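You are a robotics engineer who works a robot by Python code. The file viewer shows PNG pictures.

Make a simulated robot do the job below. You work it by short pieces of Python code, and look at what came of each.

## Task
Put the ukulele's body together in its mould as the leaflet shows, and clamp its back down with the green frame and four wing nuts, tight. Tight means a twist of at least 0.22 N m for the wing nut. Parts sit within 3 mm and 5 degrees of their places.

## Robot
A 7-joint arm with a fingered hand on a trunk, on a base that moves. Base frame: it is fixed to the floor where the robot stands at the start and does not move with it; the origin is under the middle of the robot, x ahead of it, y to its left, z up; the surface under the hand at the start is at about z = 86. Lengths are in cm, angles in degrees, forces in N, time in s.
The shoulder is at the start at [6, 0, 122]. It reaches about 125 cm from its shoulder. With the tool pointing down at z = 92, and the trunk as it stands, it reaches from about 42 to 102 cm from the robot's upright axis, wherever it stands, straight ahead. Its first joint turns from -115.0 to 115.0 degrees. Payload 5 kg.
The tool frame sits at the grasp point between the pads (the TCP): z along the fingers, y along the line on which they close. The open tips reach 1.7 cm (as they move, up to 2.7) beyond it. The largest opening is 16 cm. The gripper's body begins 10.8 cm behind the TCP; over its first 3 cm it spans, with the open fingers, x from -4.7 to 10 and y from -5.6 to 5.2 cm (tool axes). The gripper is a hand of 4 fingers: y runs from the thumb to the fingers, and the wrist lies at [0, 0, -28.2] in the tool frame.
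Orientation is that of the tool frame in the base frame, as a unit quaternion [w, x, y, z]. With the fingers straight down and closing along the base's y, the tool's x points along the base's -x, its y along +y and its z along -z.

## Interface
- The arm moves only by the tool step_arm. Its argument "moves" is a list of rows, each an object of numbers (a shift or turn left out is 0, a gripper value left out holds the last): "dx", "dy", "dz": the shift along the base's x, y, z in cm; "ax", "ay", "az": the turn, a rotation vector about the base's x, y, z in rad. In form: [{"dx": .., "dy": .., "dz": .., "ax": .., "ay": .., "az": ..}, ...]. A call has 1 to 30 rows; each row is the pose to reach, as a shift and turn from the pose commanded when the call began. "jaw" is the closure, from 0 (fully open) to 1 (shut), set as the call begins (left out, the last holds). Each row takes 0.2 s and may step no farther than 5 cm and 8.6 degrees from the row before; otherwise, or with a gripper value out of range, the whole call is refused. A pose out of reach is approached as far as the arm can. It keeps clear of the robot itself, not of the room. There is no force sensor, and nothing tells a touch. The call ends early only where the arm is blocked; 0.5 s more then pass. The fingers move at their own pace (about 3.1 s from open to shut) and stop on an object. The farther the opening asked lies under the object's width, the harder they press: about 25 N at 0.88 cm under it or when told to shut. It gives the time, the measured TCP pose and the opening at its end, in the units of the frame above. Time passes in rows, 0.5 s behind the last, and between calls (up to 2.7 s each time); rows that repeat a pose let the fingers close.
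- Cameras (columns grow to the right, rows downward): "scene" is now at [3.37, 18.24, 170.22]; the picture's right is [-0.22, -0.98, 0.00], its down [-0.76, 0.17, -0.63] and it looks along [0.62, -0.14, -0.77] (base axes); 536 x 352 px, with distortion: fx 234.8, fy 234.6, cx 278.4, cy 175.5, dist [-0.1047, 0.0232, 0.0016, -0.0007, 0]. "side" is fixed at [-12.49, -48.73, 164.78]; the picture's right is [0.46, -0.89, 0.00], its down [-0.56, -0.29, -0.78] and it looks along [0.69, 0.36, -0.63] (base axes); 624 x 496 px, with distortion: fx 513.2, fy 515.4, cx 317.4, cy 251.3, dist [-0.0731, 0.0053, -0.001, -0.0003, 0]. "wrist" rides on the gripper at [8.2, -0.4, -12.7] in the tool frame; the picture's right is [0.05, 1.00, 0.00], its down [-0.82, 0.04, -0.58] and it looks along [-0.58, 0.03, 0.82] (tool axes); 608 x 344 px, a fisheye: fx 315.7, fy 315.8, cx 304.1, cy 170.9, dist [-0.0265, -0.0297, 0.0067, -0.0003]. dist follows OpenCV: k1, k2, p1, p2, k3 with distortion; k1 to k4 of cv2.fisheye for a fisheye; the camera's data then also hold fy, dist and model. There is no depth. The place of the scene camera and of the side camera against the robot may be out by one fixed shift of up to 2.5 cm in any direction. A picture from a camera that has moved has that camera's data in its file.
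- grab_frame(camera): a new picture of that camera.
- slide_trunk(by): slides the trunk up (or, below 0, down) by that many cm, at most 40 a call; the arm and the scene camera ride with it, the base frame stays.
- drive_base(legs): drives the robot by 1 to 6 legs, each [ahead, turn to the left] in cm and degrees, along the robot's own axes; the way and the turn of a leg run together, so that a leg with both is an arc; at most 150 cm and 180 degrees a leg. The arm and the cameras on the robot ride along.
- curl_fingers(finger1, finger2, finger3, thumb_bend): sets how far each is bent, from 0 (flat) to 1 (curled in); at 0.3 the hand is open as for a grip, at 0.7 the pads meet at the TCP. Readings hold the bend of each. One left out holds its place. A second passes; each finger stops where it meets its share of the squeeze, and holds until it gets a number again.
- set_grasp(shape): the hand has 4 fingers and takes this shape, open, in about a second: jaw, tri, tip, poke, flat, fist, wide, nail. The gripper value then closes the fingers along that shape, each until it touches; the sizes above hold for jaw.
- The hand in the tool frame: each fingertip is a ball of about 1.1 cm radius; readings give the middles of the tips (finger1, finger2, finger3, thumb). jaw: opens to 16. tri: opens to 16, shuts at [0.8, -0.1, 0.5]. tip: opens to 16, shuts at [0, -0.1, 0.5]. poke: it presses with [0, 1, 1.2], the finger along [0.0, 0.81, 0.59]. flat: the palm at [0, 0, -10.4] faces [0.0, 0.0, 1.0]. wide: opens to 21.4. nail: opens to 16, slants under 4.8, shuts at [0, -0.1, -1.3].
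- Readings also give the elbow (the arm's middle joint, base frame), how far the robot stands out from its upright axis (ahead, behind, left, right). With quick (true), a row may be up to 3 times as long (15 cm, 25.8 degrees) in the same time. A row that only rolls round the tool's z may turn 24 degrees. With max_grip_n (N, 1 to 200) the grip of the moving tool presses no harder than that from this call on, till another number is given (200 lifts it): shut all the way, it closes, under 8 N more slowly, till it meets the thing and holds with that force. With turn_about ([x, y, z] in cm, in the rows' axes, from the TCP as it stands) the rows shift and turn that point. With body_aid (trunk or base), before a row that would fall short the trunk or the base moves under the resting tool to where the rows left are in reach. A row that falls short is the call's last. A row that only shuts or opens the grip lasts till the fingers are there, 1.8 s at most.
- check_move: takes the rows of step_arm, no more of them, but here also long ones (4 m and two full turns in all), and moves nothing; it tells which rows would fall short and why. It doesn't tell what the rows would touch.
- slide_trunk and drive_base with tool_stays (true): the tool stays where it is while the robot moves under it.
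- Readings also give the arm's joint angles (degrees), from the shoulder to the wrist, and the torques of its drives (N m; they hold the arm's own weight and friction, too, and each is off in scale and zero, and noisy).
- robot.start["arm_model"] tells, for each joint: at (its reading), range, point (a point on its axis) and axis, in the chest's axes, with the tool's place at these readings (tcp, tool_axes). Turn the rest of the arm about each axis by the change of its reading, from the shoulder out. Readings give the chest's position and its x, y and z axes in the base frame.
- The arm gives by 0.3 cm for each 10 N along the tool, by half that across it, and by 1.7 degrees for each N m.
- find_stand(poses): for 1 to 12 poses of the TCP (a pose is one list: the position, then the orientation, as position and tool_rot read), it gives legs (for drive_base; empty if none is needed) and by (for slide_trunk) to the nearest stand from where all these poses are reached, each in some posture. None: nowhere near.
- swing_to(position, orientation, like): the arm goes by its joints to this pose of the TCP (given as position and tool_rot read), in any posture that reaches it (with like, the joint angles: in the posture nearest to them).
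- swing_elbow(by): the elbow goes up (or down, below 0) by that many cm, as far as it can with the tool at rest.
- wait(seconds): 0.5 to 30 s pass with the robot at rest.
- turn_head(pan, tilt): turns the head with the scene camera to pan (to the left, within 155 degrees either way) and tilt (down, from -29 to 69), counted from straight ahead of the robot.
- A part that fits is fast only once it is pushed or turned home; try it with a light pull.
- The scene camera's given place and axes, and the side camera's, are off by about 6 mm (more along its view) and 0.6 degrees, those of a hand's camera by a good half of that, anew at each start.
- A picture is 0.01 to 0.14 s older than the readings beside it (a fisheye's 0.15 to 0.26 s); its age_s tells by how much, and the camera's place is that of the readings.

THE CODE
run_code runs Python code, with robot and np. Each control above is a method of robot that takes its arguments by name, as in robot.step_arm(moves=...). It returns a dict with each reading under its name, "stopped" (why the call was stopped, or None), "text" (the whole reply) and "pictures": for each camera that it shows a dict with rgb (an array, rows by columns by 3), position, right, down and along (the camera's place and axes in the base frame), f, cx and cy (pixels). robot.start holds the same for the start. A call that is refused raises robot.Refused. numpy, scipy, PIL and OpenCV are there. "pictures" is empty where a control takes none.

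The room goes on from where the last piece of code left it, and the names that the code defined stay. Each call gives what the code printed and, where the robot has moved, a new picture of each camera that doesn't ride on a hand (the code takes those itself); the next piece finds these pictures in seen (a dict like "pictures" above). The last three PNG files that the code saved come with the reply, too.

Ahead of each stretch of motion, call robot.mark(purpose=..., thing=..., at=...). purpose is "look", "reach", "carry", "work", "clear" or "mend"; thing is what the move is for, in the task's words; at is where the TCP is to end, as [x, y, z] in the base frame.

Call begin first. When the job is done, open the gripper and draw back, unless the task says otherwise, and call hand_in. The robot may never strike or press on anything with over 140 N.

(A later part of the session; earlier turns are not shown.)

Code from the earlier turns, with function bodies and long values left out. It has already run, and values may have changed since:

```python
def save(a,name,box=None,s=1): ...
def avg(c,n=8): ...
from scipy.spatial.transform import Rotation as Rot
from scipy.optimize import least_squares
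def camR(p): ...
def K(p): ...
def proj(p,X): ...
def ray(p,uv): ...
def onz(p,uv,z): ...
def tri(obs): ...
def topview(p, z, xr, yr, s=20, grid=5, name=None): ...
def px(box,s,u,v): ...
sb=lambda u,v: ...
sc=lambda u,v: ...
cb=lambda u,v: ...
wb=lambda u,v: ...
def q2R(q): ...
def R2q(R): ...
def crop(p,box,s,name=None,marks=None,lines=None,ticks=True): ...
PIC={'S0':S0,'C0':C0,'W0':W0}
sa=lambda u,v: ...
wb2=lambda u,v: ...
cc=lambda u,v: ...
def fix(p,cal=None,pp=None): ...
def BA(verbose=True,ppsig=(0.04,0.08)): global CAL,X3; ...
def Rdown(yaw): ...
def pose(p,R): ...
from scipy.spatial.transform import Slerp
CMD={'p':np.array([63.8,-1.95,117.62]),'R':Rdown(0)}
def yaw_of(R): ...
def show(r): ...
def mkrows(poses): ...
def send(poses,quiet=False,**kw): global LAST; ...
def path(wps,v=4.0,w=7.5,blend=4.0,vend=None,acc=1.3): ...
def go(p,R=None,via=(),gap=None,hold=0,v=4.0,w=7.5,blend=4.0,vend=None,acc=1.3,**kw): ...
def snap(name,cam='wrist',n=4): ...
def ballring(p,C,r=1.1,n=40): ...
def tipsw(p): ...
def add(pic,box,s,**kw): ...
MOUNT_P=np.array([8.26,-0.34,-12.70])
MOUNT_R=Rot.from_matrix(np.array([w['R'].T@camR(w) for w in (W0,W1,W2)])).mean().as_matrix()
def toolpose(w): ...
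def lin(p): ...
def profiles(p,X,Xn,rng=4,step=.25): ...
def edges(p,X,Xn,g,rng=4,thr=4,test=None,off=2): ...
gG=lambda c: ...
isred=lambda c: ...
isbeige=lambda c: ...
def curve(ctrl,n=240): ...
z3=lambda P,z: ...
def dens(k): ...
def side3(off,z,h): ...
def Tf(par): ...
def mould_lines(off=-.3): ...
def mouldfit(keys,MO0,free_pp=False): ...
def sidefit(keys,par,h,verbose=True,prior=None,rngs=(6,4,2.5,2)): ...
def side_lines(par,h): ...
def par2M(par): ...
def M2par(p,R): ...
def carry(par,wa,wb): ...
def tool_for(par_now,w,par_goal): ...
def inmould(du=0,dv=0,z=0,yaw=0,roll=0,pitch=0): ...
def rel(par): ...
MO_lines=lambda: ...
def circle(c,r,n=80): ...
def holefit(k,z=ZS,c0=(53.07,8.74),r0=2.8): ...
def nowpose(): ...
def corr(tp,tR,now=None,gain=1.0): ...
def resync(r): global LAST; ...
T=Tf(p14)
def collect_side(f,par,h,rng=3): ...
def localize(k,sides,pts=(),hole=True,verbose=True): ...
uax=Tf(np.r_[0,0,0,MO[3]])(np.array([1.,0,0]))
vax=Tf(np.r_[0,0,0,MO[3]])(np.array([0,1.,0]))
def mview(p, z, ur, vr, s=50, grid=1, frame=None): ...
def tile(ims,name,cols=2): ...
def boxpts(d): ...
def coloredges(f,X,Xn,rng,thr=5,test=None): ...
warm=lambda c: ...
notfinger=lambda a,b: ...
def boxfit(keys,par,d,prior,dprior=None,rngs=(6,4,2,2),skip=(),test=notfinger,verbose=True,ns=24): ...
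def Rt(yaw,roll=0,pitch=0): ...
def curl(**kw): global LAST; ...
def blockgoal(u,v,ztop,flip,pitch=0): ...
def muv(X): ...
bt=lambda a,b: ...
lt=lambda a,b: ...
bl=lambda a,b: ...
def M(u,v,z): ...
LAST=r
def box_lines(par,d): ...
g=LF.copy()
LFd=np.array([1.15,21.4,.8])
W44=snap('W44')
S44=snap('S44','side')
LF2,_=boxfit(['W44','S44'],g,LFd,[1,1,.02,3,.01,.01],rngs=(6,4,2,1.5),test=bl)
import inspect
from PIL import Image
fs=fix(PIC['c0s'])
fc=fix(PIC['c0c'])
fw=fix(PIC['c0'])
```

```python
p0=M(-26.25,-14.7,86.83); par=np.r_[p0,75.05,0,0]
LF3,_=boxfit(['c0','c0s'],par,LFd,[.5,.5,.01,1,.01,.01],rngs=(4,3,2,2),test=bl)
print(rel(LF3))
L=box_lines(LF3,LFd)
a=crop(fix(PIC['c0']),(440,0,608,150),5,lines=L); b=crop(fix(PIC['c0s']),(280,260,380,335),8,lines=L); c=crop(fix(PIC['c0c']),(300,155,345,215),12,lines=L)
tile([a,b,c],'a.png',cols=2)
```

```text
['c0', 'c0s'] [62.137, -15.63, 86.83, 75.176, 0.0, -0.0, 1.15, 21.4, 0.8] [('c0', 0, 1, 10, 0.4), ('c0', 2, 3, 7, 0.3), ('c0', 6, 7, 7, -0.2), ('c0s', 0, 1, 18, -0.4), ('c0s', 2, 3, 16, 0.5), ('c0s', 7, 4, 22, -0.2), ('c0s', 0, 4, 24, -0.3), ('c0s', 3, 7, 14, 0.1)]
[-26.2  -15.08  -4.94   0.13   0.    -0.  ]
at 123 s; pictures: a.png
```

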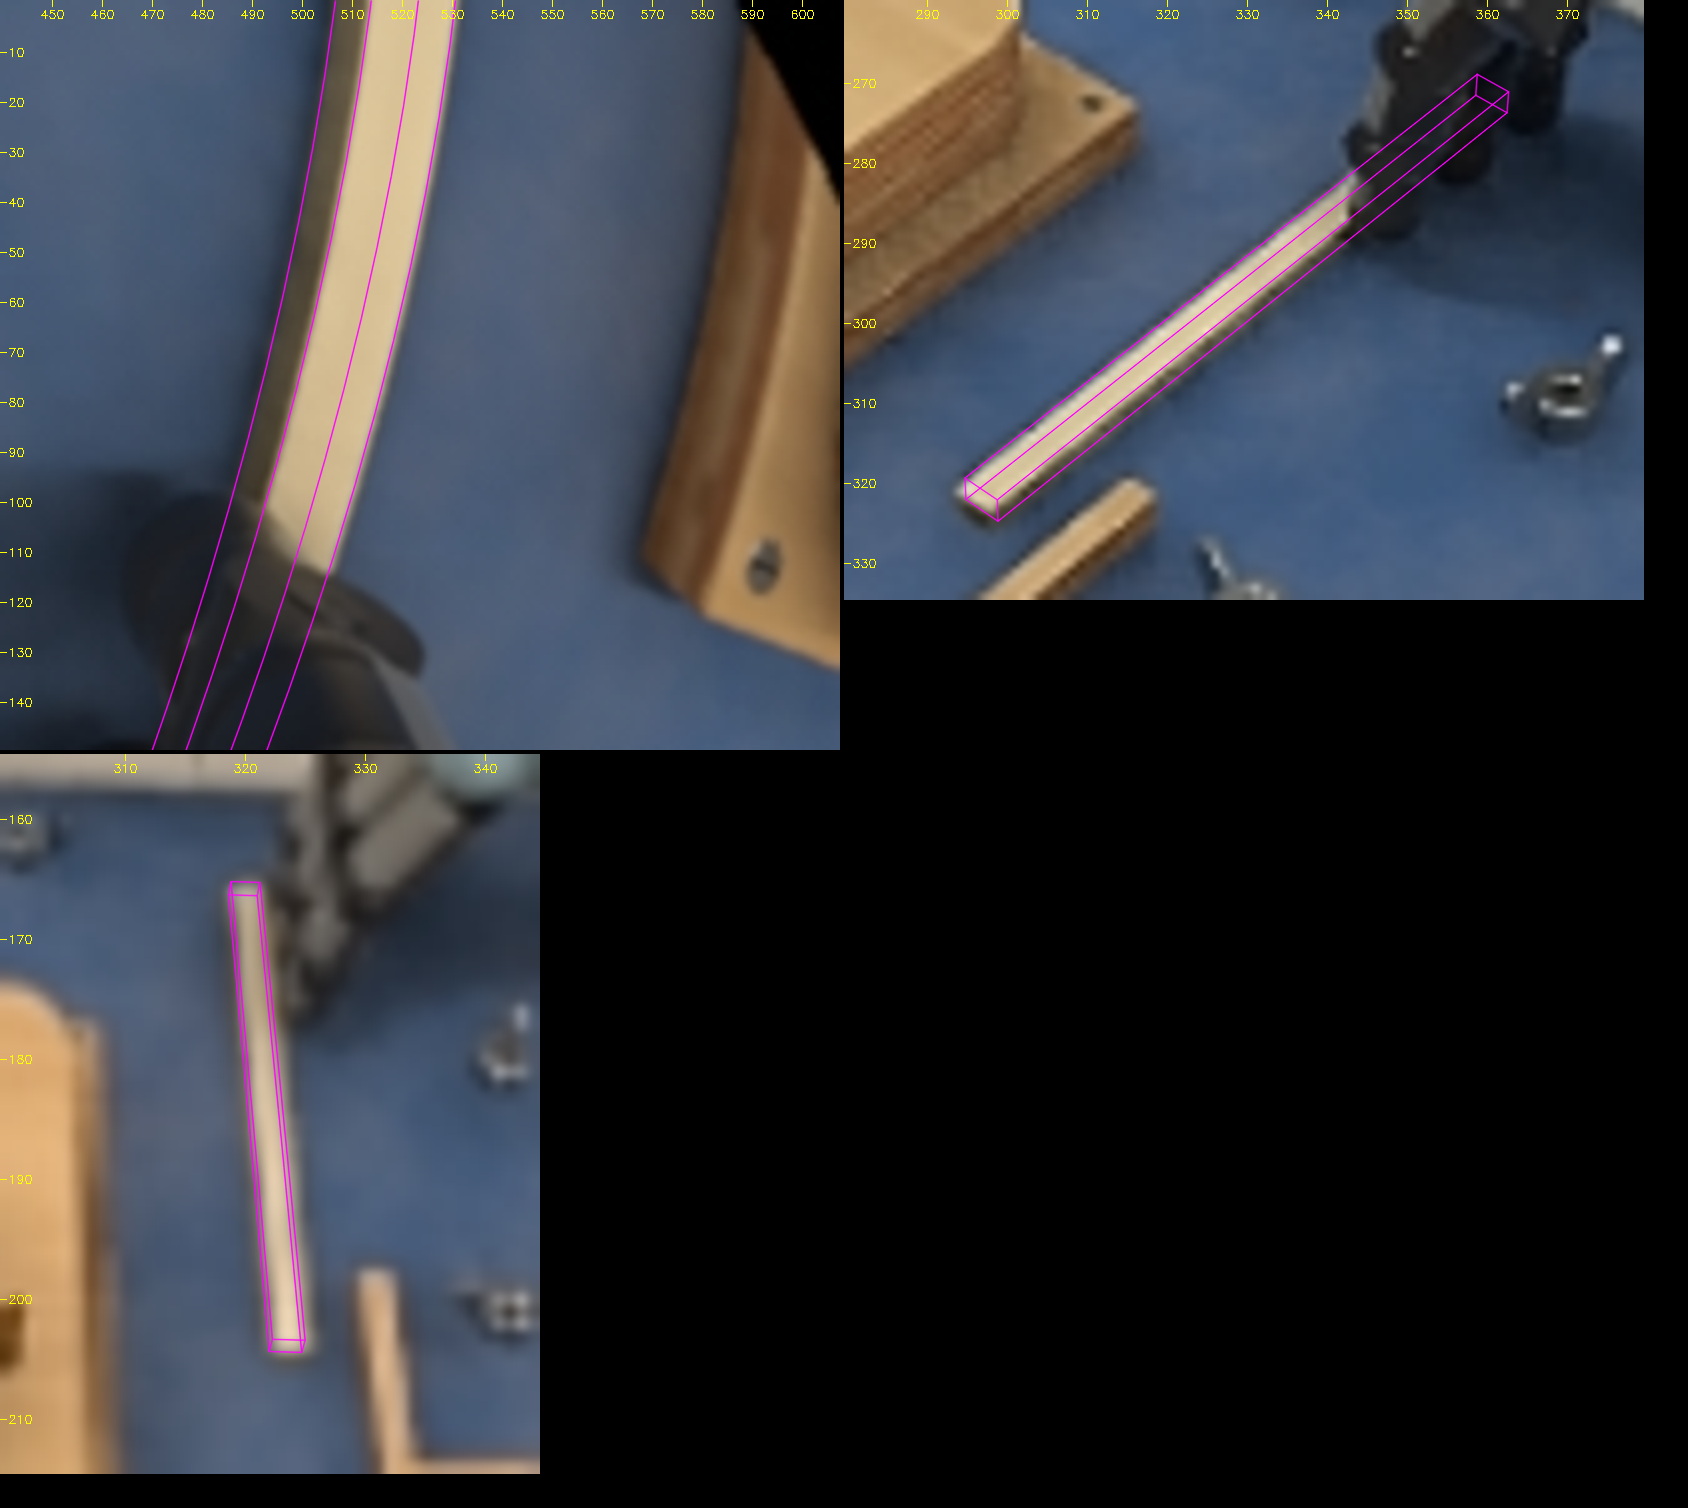

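```python
def chk(wps,**kw):
    # few long rows through waypoints
    ps=[]; p0,R0=CMD['p'],CMD['R']
    for p,R in wps:
        R=R0 if R is None else R; p=np.array(p,float)
        n=max(1,int(np.ceil(np.degrees(Rot.from_matrix(R@R0.T).magnitude())/40)))
        sl=Slerp([0,1],Rot.from_matrix(np.array([R0,R])))
        for i in range(1,n+1): ps.append((p0+(p-p0)*i/n,sl(i/n).as_matrix()))
        p0,R0=p,R
    r=robot.check_move(moves=mkrows(ps)); print(len(ps),r['text']); return r
Y1=-194.95
r=chk([(M(-33,-18,95),Rt(-14.95,0)),(M(-29,-18,95),Rt(-105)),(M(-26.2,-17.8,95),Rt(Y1)),(M(-26.2,-17.8,86.1),None),(M(-26.2,-17.8,99),None),(M(-4,-2.8,101),Rt(Y1,-65)),(M(-4,-2.8,94.7),None)])
print(Rt(Y1,-65)[:,2], uax, vax)
for k in ['far_L','far_R']: pass
print([ (n,muv(np.array([*p,96.5])).round(2)) for n,p in dict(far_L=(69.6,16.7),far_R=(63.47,3.44),near_L=(42.75,24.0),near_R=(41.35,9.23)).items()])
print(robot.start['arm_model'])
```

```text
12 would fall short: row 7, 8, 9, 10, 11, 12 (row 7: joint 7 at its end (1 is at the shoulder); short by 0.1 cm and 38.0 degrees; another posture of the arm reaches the last pose; with body_aid the robot looks for a place from which the rows are in reach)
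fingertips at the last pose, as now bent (base frame): [[57.8, 4.0, 102.7], [54.9, 4.8, 102.6], [52.0, 5.6, 102.6], [56.9, 12.5, 86.1]]
[-0.23 -0.88 -0.42] [0.26 0.97 0.  ] [-0.97  0.26  0.  ]
[('far_L', array([  6.96, -13.95,  96.5 ])), ('far_R', array([ -7.43, -11.45,  96.5 ])), ('near_L', array([ 7.09, 13.87, 96.5 ])), ('near_R', array([-7.55, 11.41, 96.5 ]))]
{'at': [19.51, 16.67, 20.81, 109.52, -7.06, 55.04, -85.45], 'range': [[-112.0, 112.0], [-18.0, 155.0], [-147.0, 147.0], [2.0, 147.0], [-164.0, 164.0], [-115.0, 115.0], [-172.0, 172.0]], 'point': [[5.99, -0.01, -9.99], [5.99, -0.01, 0.01], [10.04, -1.44, 14.35], [23.65, -4.64, 46.67], [38.18, -4.01, 41.74], [63.79, -1.95, 23.79], [63.79, -1.94, 16.79]], 'axis': [[0.0001, 0.0, -1.0], [0.334, 0.9426, 0.0001], [0.2703, -0.0959, 0.958], [-0.0086, 0.9948, 0.102], [0.8171, 0.0657, -0.5728], [-0.0794, 0.9968, 0.0012], [0.0003, 0.0012, -1.0]], 'slides': [False, False, False, False, False, False, False], 'tcp': [63.79, -1.91, -4.38], 'tool_axes': [[-1.0, -0.0001, -0.0003], [-0.0001, 1.0, 0.0012], [0.0003, 0.0012, -1.0]]}
at 123 s; pictures: scene, side
```

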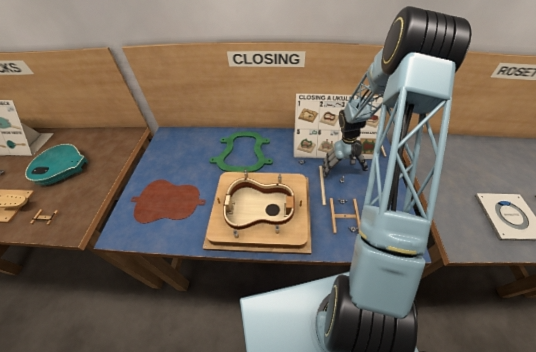

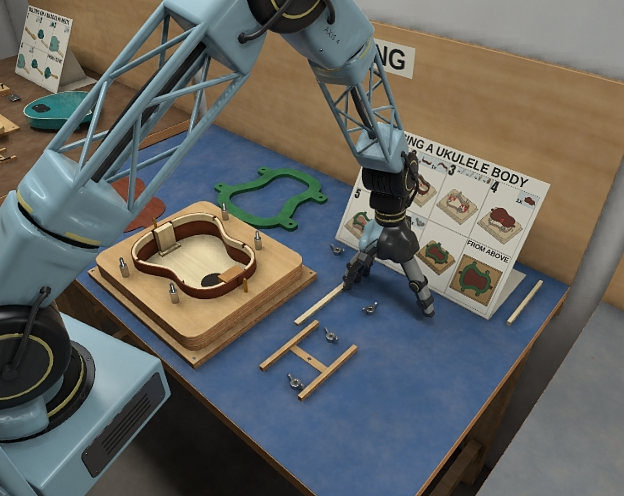

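```python
def mkrows(poses):
    rows=[]; prev=np.zeros(3)
    for p,R in poses:
        d=p-CMD['p']; a=Rot.from_matrix(R@CMD['R'].T).as_rotvec(); n=np.linalg.norm(a)
        if n>1e-6:
            c=[a,a*(1-2*np.pi/n)]; a=min(c,key=lambda x:np.linalg.norm(x-prev))
        prev=a
        rows.append(dict(dx=float(d[0]),dy=float(d[1]),dz=float(d[2]),ax=float(a[0]),ay=float(a[1]),az=float(a[2])))
    return rows
r=chk([(M(-33,-18,95),Rt(-14.95,0)),(M(-29,-18,95),Rt(-105)),(M(-26.2,-17.8,95),Rt(Y1)),(M(-26.2,-17.8,86.1),None),(M(-26.2,-17.8,99),None),(M(-4,-2.8,101),Rt(Y1,-65)),(M(-4,-2.8,94.7),None)])
print({k:v for k,v in r.items() if k not in('pictures','text')})
# own kinematic model
AM=robot.start['arm_model']
def FK(q,chest=None):
    chest=np.array(LAST['chest position']) if chest is None else chest
    Rc=np.array(LAST['chest axes']).T
    R=np.eye(3); t=np.zeros(3); pts=[]
    for i in range(7):
        P=np.array(AM['point'][i]); ax=np.array(AM['axis'][i]); ax=ax/np.linalg.norm(ax)
        Ri=Rot.from_rotvec(np.radians(q[i]-AM['at'][i])*ax).as_matrix()
        pts.append(chest+Rc@(R@P+t)); t=R@(P-Ri@P)+t; R=R@Ri
    return chest+Rc@(R@np.array(AM['tcp'])+t), Rc@R@np.array(AM['tool_axes']).T, np.array(pts)
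print(FK(LAST['joint angles'])[:2], LAST['position'])
def IKpath(wps,q0=None,n=12,verbose=True):
    q=np.array(LAST['joint angles'] if q0 is None else q0,float); p0,R0=FK(q)[:2]; out=[]
    for p,R in wps:
        R=R0 if R is None else R; p=np.array(p,float); sl=Slerp([0,1],Rot.from_matrix(np.array([R0,R])))
        for i in range(1,n+1):
            pt,Rt_=p0+(p-p0)*i/n,sl(i/n).as_matrix(); qp=q.copy()
            def res(x):
                a,B,_=FK(x); return np.r_[(a-pt),Rot.from_matrix(B@Rt_.T).as_rotvec()*30,(x-qp)*.002]
            q=least_squares(res,q).x
        p0,R0=p,R; out.append(q.copy())
        if verbose: print(q.round(0),'elbow',FK(q)[2][3].round(0))
    return out
_=IKpath([(M(-29,-18,95),Rt(-105)),(M(-26.2,-17.8,95),Rt(Y1)),(M(-26.2,-17.8,86.1),None),(M(-26.2,-17.8,99),None),(M(-4,-2.8,101),Rt(Y1,-65)),(M(-4,-2.8,94.7),None)])
```

```text
12 every row is in reach
fingertips at the last pose, as now bent (base frame): [[57.8, 4.0, 102.7], [54.9, 4.8, 102.6], [52.0, 5.6, 102.6], [56.9, 12.5, 86.1]]
{'stopped': None, 'every row is in reach': '', 'fingertips at the last pose, as now bent (base frame)': [[57.8, 4.0, 102.7], [54.9, 4.8, 102.6], [52.0, 5.6, 102.6], [56.9, 12.5, 86.1]]}
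(array([ 66.14, -27.74,  89.3 ]), array([[-0.97,  0.25, -0.03],
       [ 0.26,  0.96, -0.1 ],
       [ 0.  , -0.1 , -0.99]])) [66.22, -27.64, 89.19]
[ 12.  36.  -8. 112.   9.  33. -11.] elbow [ 38.  -7. 160.]
[ -8.  40. -31. 112.  33.  37.  62.] elbow [ 41.   3. 158.]
[ -4.  48. -24. 111.  39.  29.  57.] elbow [ 46.   1. 153.]
[-10.  37. -33. 112.  30.  40.  64.] elbow [ 39.   4. 160.]
[-72.  70. -59. 103.   3.  72. 119.] elbow [ 24.  44. 137.]
[-70.  75. -56. 101.   6.  70. 121.] elbow [ 26.  45. 133.]
at 123 s; pictures: scene, side
```

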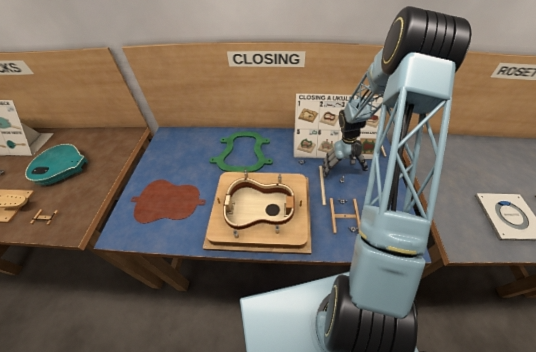

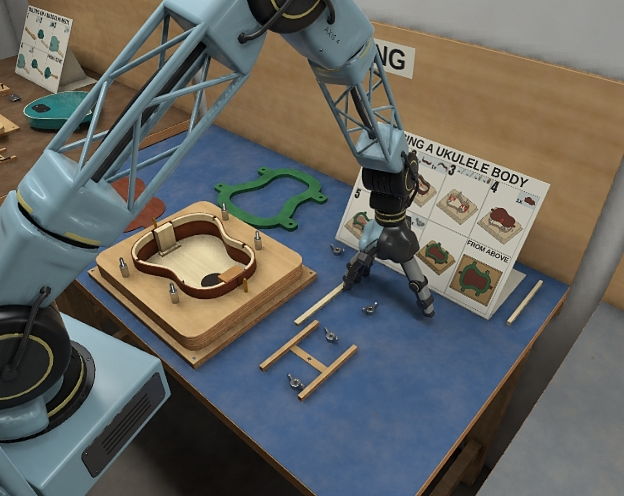

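```python
robot.mark(purpose="mend",thing="long brace (lies on its side)",at=M(-26.2,-17.8,86.2).tolist())
r=go(M(-34,-19.5,95),Rt(-45),via=[(CMD['p']+[0,0,2.5],None)],blend=2)
r=robot.set_grasp(shape='nail'); LAST=r; print(r['fingertips'],r['finger_gap'])
r=go(M(-26.3,-18,92),Rt(Y1),via=[(M(-30,-17.5,95.5),Rt(-110)),(M(-26.6,-18,95),Rt(-175))],gap=2.4,hold=2,w=8.2,blend=2)
snap('W45'); snap('S45','side')
Image.fromarray(PIC['W45']['rgb']).resize((1216,688),Image.LANCZOS).save('a.png')
crop(fix(PIC['S45']),(260,170,420,330),6,'b.png',marks=tipsw(PIC['S45']))
```

```text
t 125.3 pos [ 64.48 -24.23  94.86] err [ 0.09  0.07 -0.14] roterr [ 0.04  0.11 -0.13] gap 15.95 stopped None
   q [28.5, 37.9, 7.3, 108.4, -8.1, 34.4, -60.6] tau [0.93, -44.86, 2.87, -11.38, 0.1, 0.01, 0.0]
   tips [[2.98, 9.1, 0.57], [0.06, 9.01, 0.58], [-2.98, 8.99, 0.58], [0.02, -9.4, 0.48]] bend [0.3, 0.3, 0.3, 0.3]
[[3.12, 12.25, -1.16], [0.06, 9.01, 0.58], [-3.0, 12.14, -1.25], [0.02, -9.4, 0.48]] 15.85
t 131.2 pos [ 65.06 -16.48  91.96] err [ 0.13 -0.   -0.04] roterr [ 0.36  0.07 -0.22] gap 2.45 stopped None
   q [-5.6, 42.4, -27.4, 111.6, 33.9, 34.4, 61.0] tau [0.55, -44.44, -4.99, -8.84, -0.11, -0.21, 0.0]
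   tips [[3.01, 12.53, -1.49], [-0.07, 2.21, -1.15], [-3.0, 12.33, -1.49], [-0.04, -2.49, -1.42]] bend [0.01, 0.7, 0.02, 0.54]
at 131 s; pictures: scene, side, a.png, b.png
```

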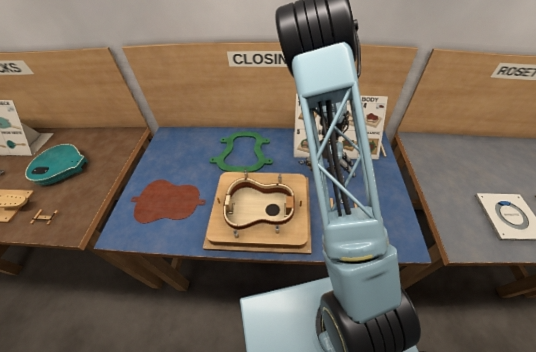

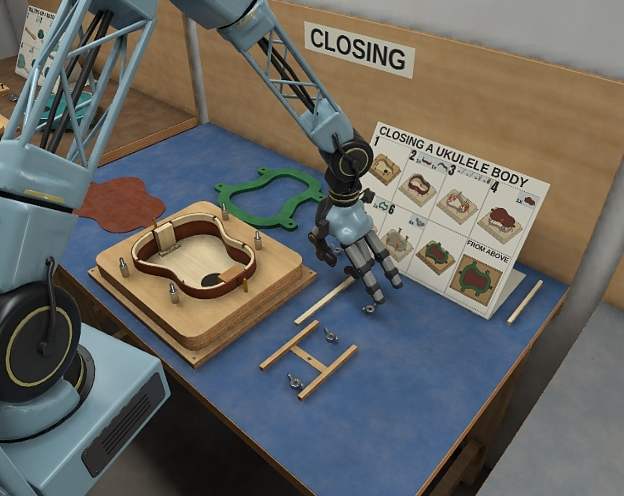

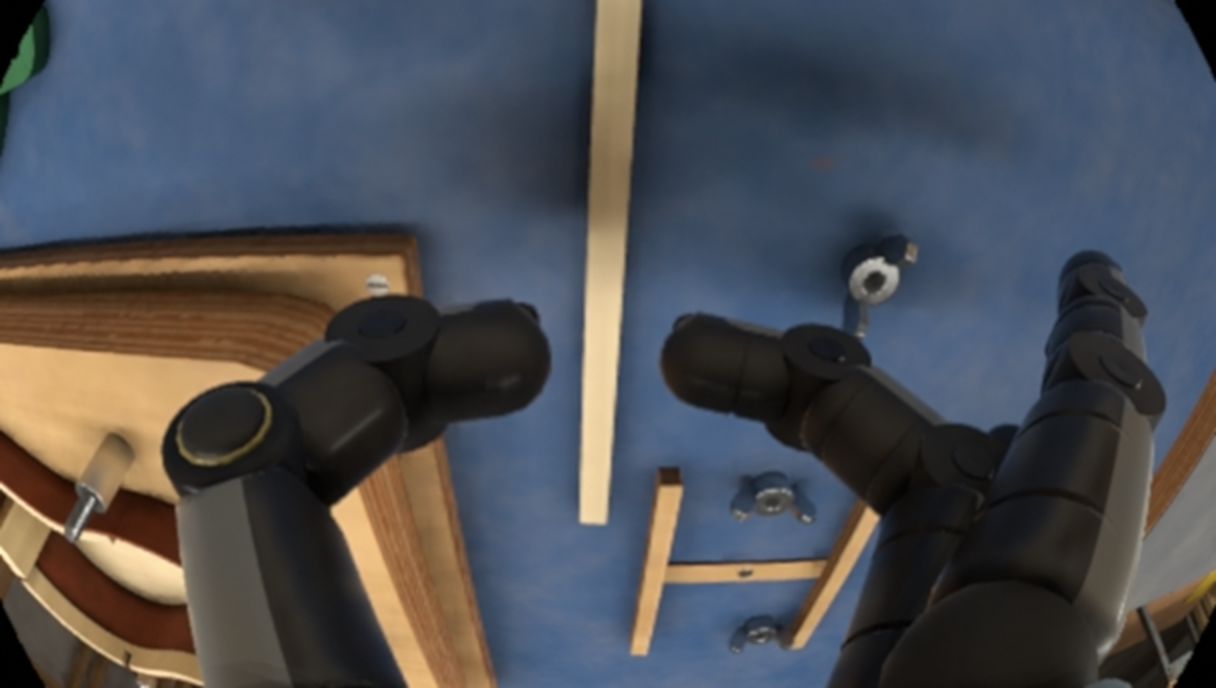

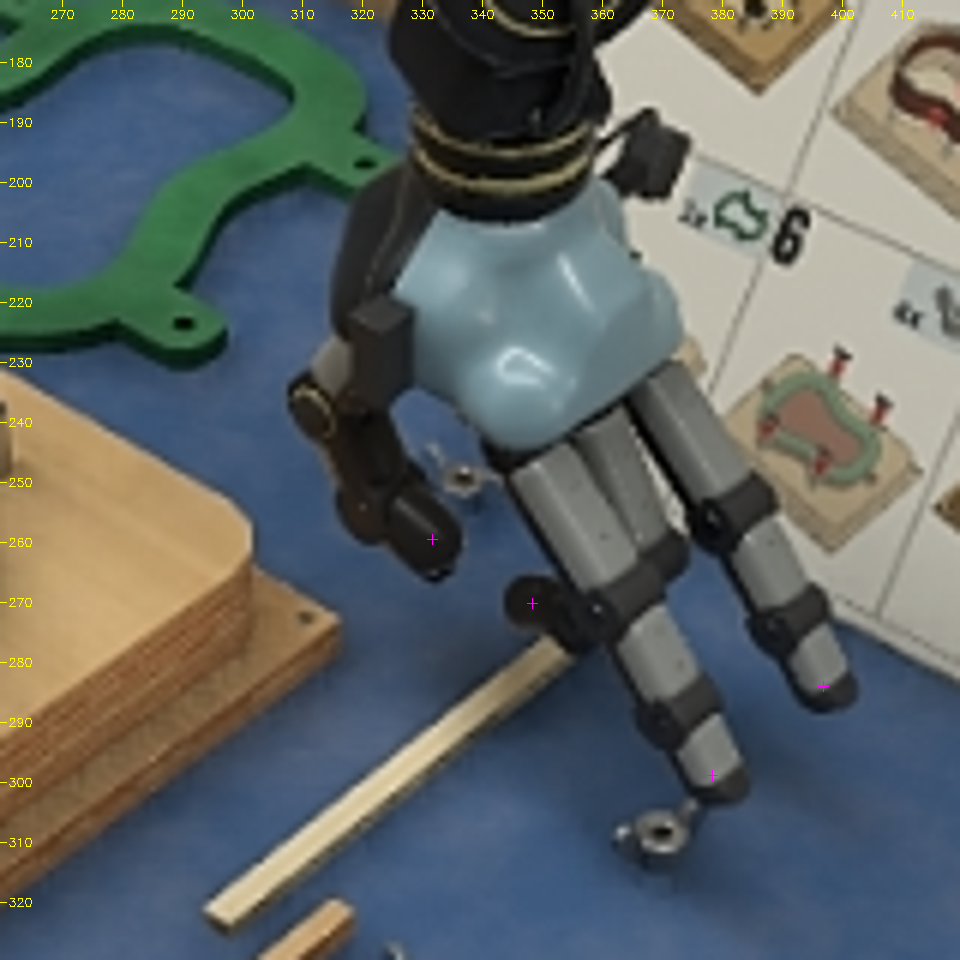

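```python
w=PIC['W45']; fw=fix(w); tp,tR=toolpose(w); print(tp,w['tcp'])
def intool(w,uv,x):
    f=fix(w); tp,tR=toolpose(w); d=tR.T@ray(f,np.array(uv,float)); o=tR.T@(f['position']-tp); return o+d*(x-o[0])/d[0]
for n,uv in dict(th_d=(191,161),th_m=(112.5,212),f_d=(412.5,174),f_m=(486,231)).items(): print(n,intool(w,uv,1.2))
LF4,_=boxfit(['W45','S45'],LF3,LFd,[.5,.5,.01,1,.01,.01],rngs=(4,3,2,2),test=bl); print(rel(LF4))
LF4w,_=boxfit(['W45'],LF4,LFd,[.5,.5,.01,1,.01,.01],rngs=(4,3,2,2),test=bl); print(rel(LF4w), muv(tp))
T=tp+w['tips']@tR.T
crop(fw,(200,120,420,280),8,'a.png',lines=box_lines(LF4w,LFd)+[(ballring(fw,T[1]),(0,255,0)),(ballring(fw,T[3]),(0,255,0))])
Image.fromarray(mview(fw,87.2,(-42,-14),(-26,-2),40)).save('b.png')
```

```text
[ 64.86 -16.33  92.23] [ 65.06 -16.48  91.96]
Traceback (most recent call last):
  File "code81", line 5, in <module>
    for n,uv in dict(th_d=(191,161),th_m=(112.5,212),f_d=(412.5,174),f_m=(486,231)).items(): print(n,intool(w,uv,1.2))
                                                                                                     ~~~~~~^^^^^^^^^^
  File "code81", line 4, in intool
    f=fix(w); tp,tR=toolpose(w); d=tR.T@ray(f,np.array(uv,float)); o=tR.T@(f['position']-tp); return o+d*(x-o[0])/d[0]
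                                   ~~~~^~~~~~~~~~~~~~~~~~~~~~~~~~
ValueError: matmul: Input operand 1 has a mismatch in its core dimension 0, with gufunc signature (n?,k),(k,m?)->(n?,m?) (size 1 is different from 3)
at 131 s; pictures: none, as the robot has not moved
```

```python
print(MOUNT_P, MOUNT_R)
def intool(w,uv,x):
    f=fix(w); tp,tR=toolpose(w); d=tR.T@np.ravel(ray(f,np.array(uv,float))); o=tR.T@(f['position']-tp); return o+d*(x-o[0])/d[0]
for n,uv in dict(th_d=(191,161),th_m=(112.5,212),f_d=(412.5,174),f_m=(486,231)).items(): print(n,intool(w,uv,1.2))
LF4,_=boxfit(['W45','S45'],LF3,LFd,[.5,.5,.01,1,.01,.01],rngs=(4,3,2,2),test=bl); print(rel(LF4))
LF4w,_=boxfit(['W45'],LF4,LFd,[.5,.5,.01,1,.01,.01],rngs=(4,3,2,2),test=bl); print(rel(LF4w), muv(tp))
T=tp+w['tips']@tR.T
crop(fw,(200,120,420,280),8,'a.png',lines=box_lines(LF4w,LFd)+[(ballring(fw,T[1]),(0,255,0)),(ballring(fw,T[3]),(0,255,0))])
Image.fromarray(mview(fw,87.2,(-42,-14),(-26,-2),40)).save('b.png')
print(FK(LAST['joint angles'])[0], nowpose()[0], CMD['p'])
```

```text
[  8.26  -0.34 -12.7 ] [[ 0.05 -0.82 -0.58]
 [ 1.    0.04  0.03]
 [ 0.   -0.58  0.82]]
th_d [ 1.2  -4.76 -1.9 ]
th_m [ 1.2  -6.99 -5.41]
f_d [ 1.2   4.71 -2.15]
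f_m [ 1.2   6.86 -5.66]
['W45', 'S45'] [62.095, -15.672, 86.83, 75.197, 0.0, -0.0, 1.15, 21.4, 0.8] [('W45', 0, 1, 19, 0.6), ('W45', 2, 3, 20, 0.5), ('S45', 0, 1, 22, -0.1), ('S45', 2, 3, 21, 0.3), ('S45', 6, 7, 3, 0.1), ('S45', 7, 4, 21, -0.3), ('S45', 0, 4, 24, -0.5), ('S45', 3, 7, 14, -0.0)]
[-26.25 -15.05  -4.94   0.15   0.    -0.  ]
['W45'] [62.095, -15.668, 86.831, 75.345, 0.0, -0.0, 1.15, 21.4, 0.8] [('W45', 0, 1, 19, 0.6), ('W45', 2, 3, 20, 0.5)]
[-26.25 -15.05  -4.94   0.3    0.    -0.  ] [-26.17 -17.89  92.23]
[ 64.93 -16.5   91.99] [ 64.86 -16.33  92.23] [ 64.93 -16.48  92.  ]
at 131 s; pictures: a.png, b.png
```

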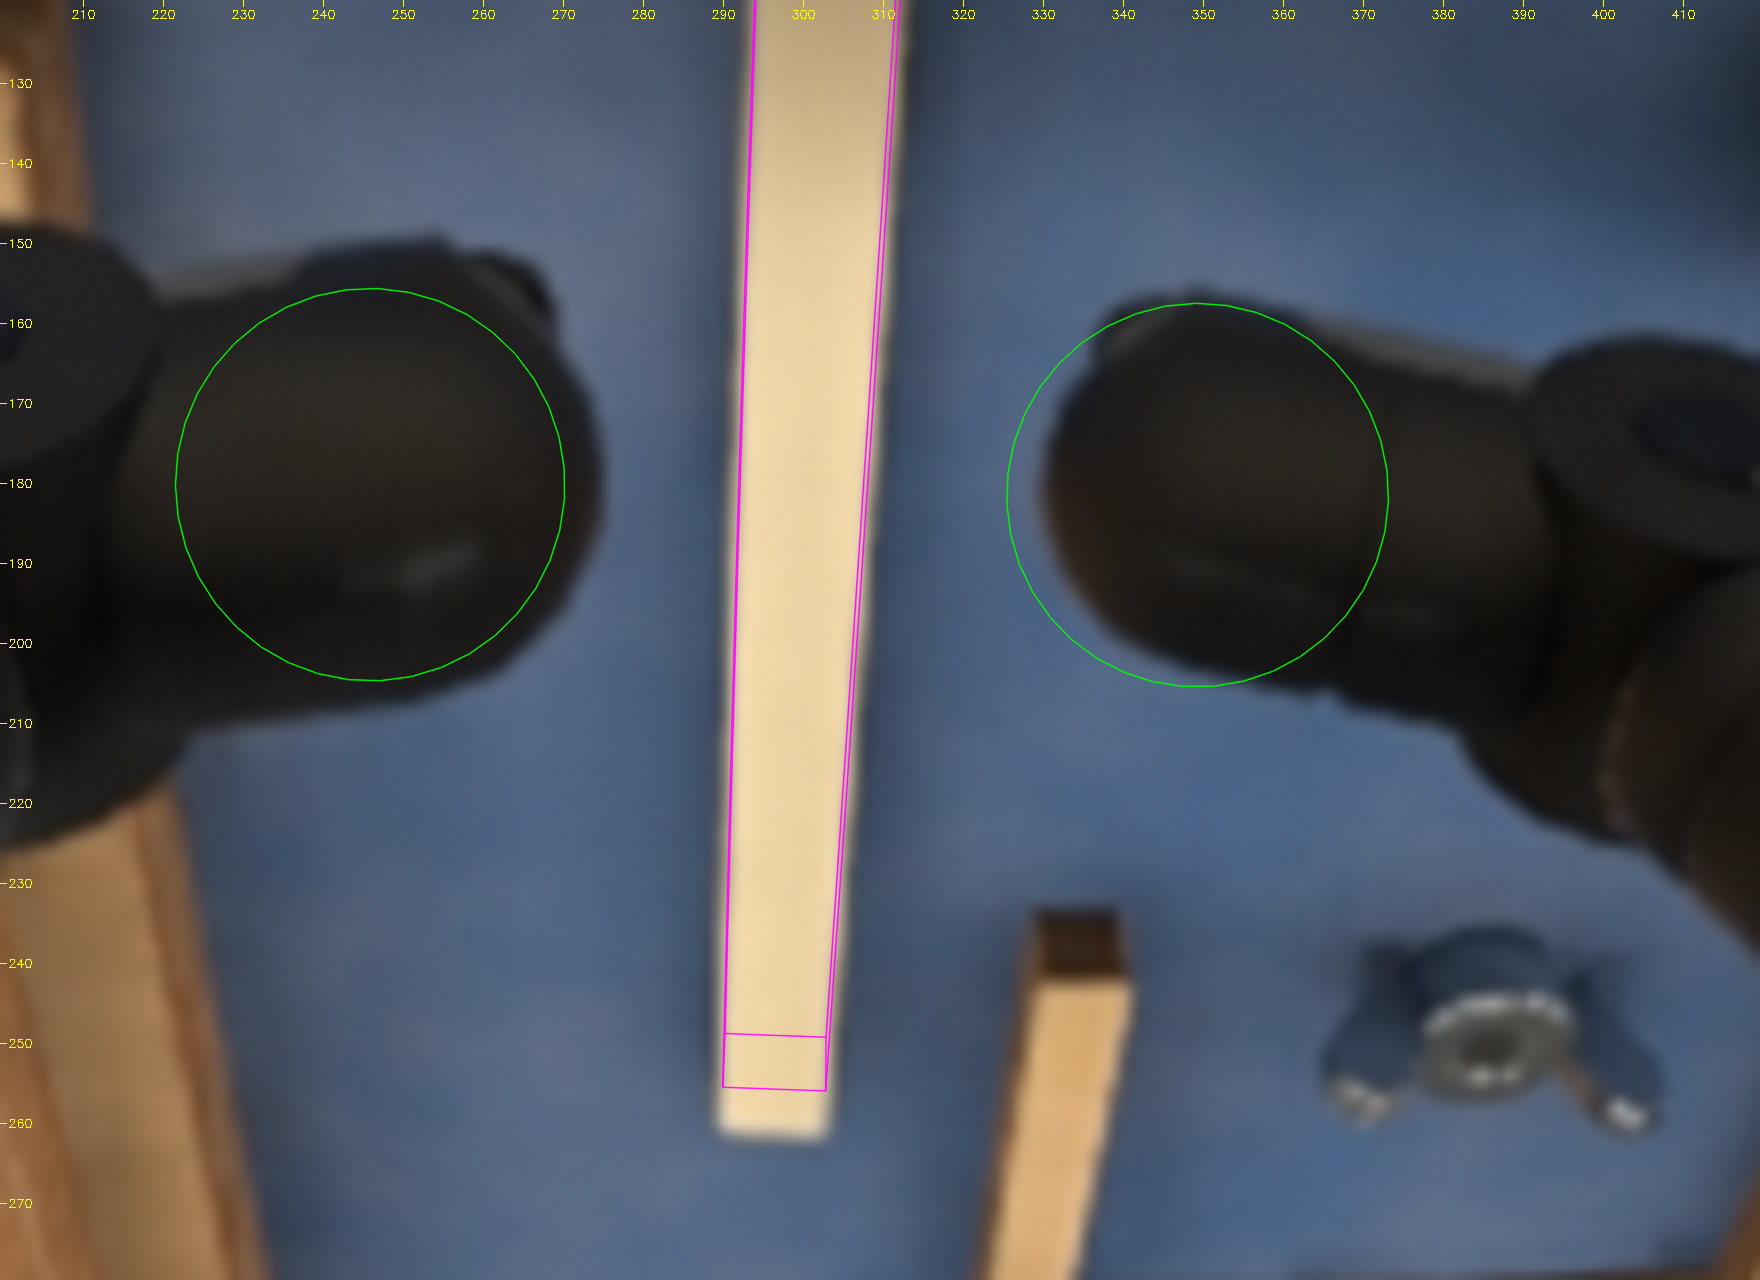

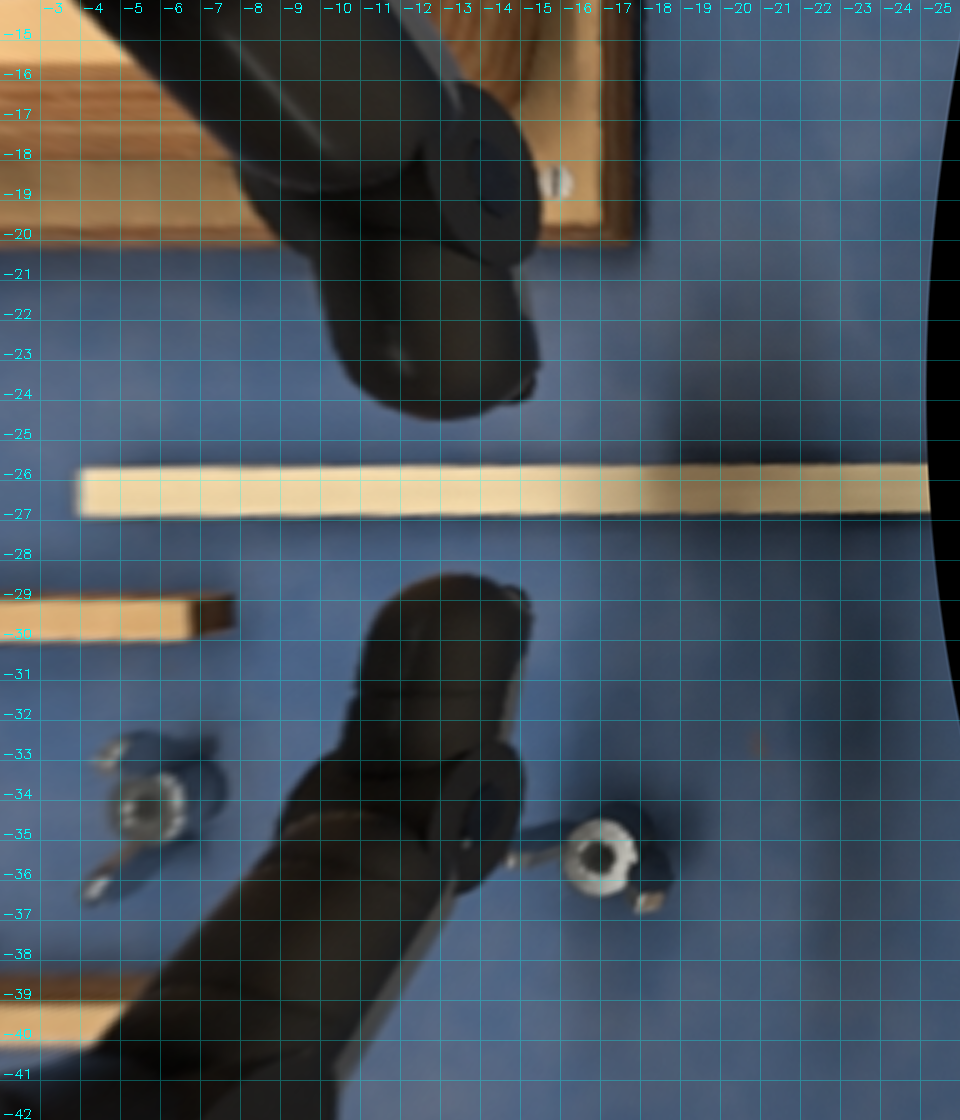

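```python
robot.mark(purpose="reach",thing="long brace",at=M(-26.35,-16.7,86.05).tolist())
r=go(M(-26.35,-16.7,86.05),Rt(Y1+0.2),v=2.5,vend=.35,hold=1)
snap('W46'); snap('S46','side')
w=PIC['W46']; fw=fix(w)
crop(fw,(200,100,420,280),6,'a.png',lines=box_lines(LF4w,LFd))
print(FK(LAST['joint angles'])[0], nowpose()[0], CMD['p'])
```

```text
t 133.0 pos [ 63.68 -16.28  86.04] err [ 0.02 -0.09 -0.01] roterr [ 0.36  0.07 -0.42] gap 2.45 stopped None
   q [-2.9, 46.8, -23.6, 112.9, 38.6, 28.5, 56.4] tau [0.44, -46.23, -5.14, -7.6, -0.02, -0.18, -0.08]
   tips [[3.01, 12.53, -1.49], [-0.07, 2.21, -1.15], [-3.0, 12.33, -1.49], [-0.04, -2.49, -1.42]] bend [0.01, 0.7, 0.02, 0.54]
[ 63.66 -16.22  86.11] [ 63.52 -16.07  86.06] [ 63.66 -16.19  86.05]
at 133 s; pictures: scene, side, a.png
```

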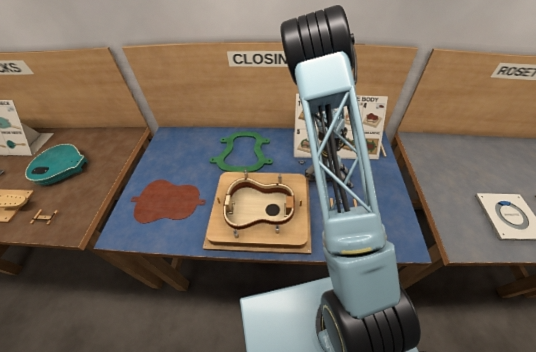

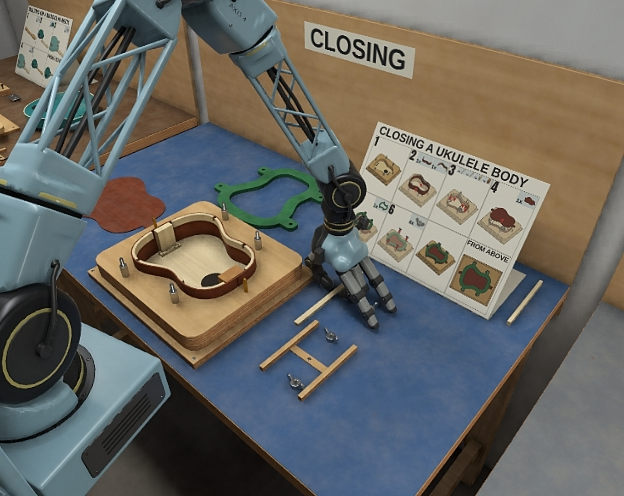

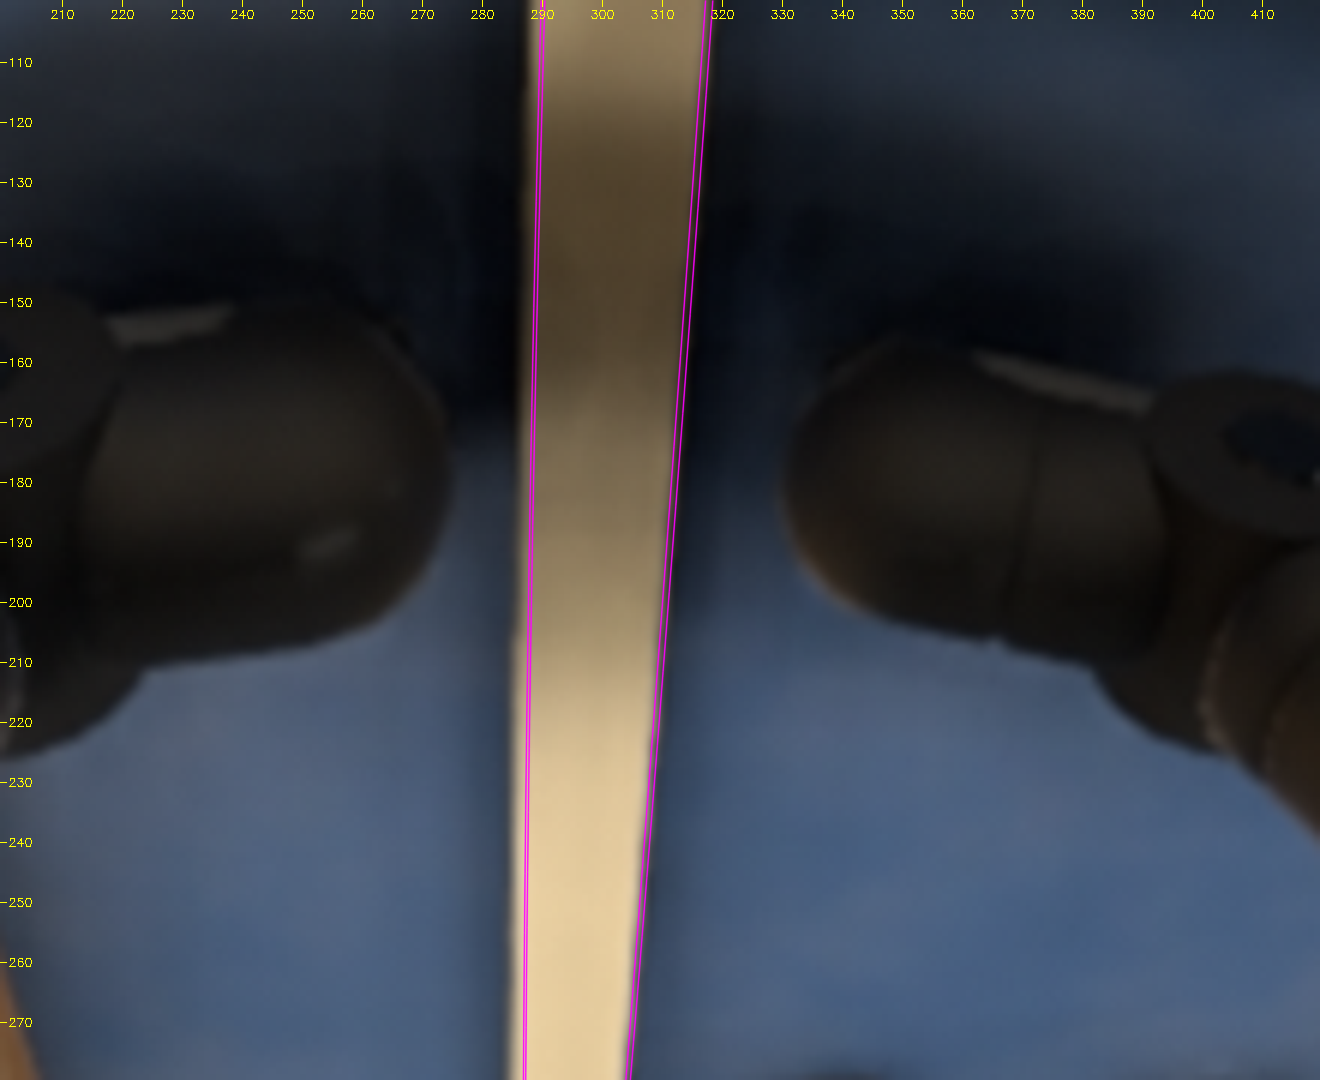

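```python
r=go(M(-26.25,-16.7,85.8),None,hold=1)
print(FK(LAST['joint angles'])[0], nowpose()[0], CMD['p'])
```

```text
t 133.5 pos [ 63.65 -16.15  85.86] err [-0.04 -0.06  0.06] roterr [ 0.36  0.07 -0.42] gap 2.47 stopped None
   q [-2.9, 47.0, -23.5, 112.9, 38.7, 28.3, 56.4] tau [0.28, -45.89, -4.51, -7.94, -0.14, -0.14, 0.02]
   tips [[3.01, 12.53, -1.49], [-0.07, 2.21, -1.15], [-3.0, 12.33, -1.49], [-0.04, -2.49, -1.42]] bend [0.01, 0.7, 0.02, 0.54]
[ 63.63 -16.18  85.89] [ 63.46 -16.02  86.01] [ 63.69 -16.09  85.8 ]
at 134 s; pictures: scene, side
```

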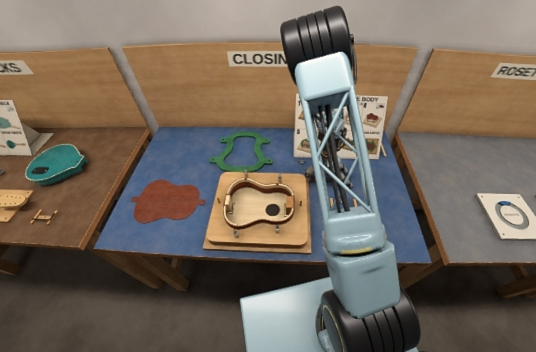

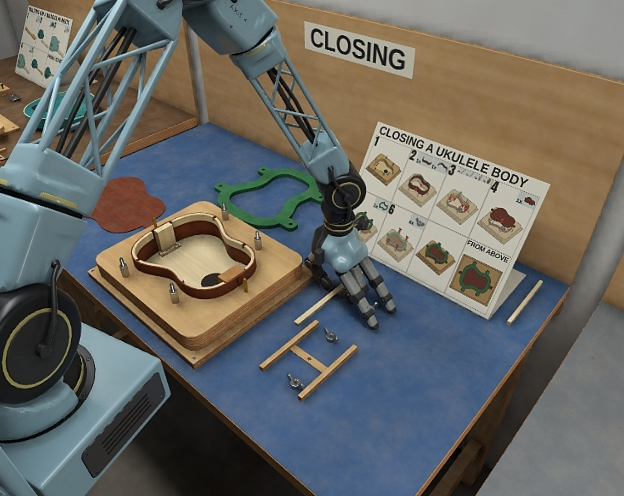

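```python
r=go(M(-26.25,-16.7,85.6),None,hold=1)
print(FK(LAST['joint angles'])[0], nowpose()[0], CMD['p'])
r=send([(CMD['p'],CMD['R'])],jaw=1.0,max_grip_n=5)
snap('W47'); w=PIC['W47']; fw=fix(w)
crop(fw,(200,100,420,280),6,'a.png')
print(FK(LAST['joint angles'])[0], nowpose()[0], CMD['p'])
```

```text
t 134.4 pos [ 63.71 -16.13  85.88] err [ 0.02 -0.04  0.28] roterr [0.36 0.07 0.05] gap 2.49 stopped None
   q [-2.6, 47.0, -23.3, 112.9, 38.7, 28.1, 56.0] tau [0.5, -42.43, -3.91, -5.91, -0.07, -0.3, -0.02]
   tips [[3.01, 12.53, -1.49], [-0.07, 2.21, -1.15], [-3.0, 12.33, -1.49], [-0.04, -2.49, -1.42]] bend [0.01, 0.7, 0.02, 0.54]
[ 63.62 -16.32  85.85] [ 63.55 -16.    85.82] [ 63.69 -16.09  85.6 ]
t 135.1 pos [ 63.81 -16.04  85.79] err [0.12 0.05 0.19] roterr [ 0.57 -0.07  0.16] gap 1.52 stopped None
   q [-2.7, 47.0, -23.2, 112.9, 38.7, 28.1, 55.9] tau [1.48, -41.84, -4.65, -7.06, -0.1, -0.38, 0.02]
   tips [[3.01, 12.53, -1.49], [0.02, 1.65, -1.21], [-3.0, 12.33, -1.49], [-0.06, -2.02, -1.41]] bend [0.01, 0.72, 0.02, 0.57]
[ 63.68 -16.09  85.83] [ 63.48 -15.91  85.91] [ 63.69 -16.09  85.6 ]
at 135 s; pictures: scene, side, a.png
```

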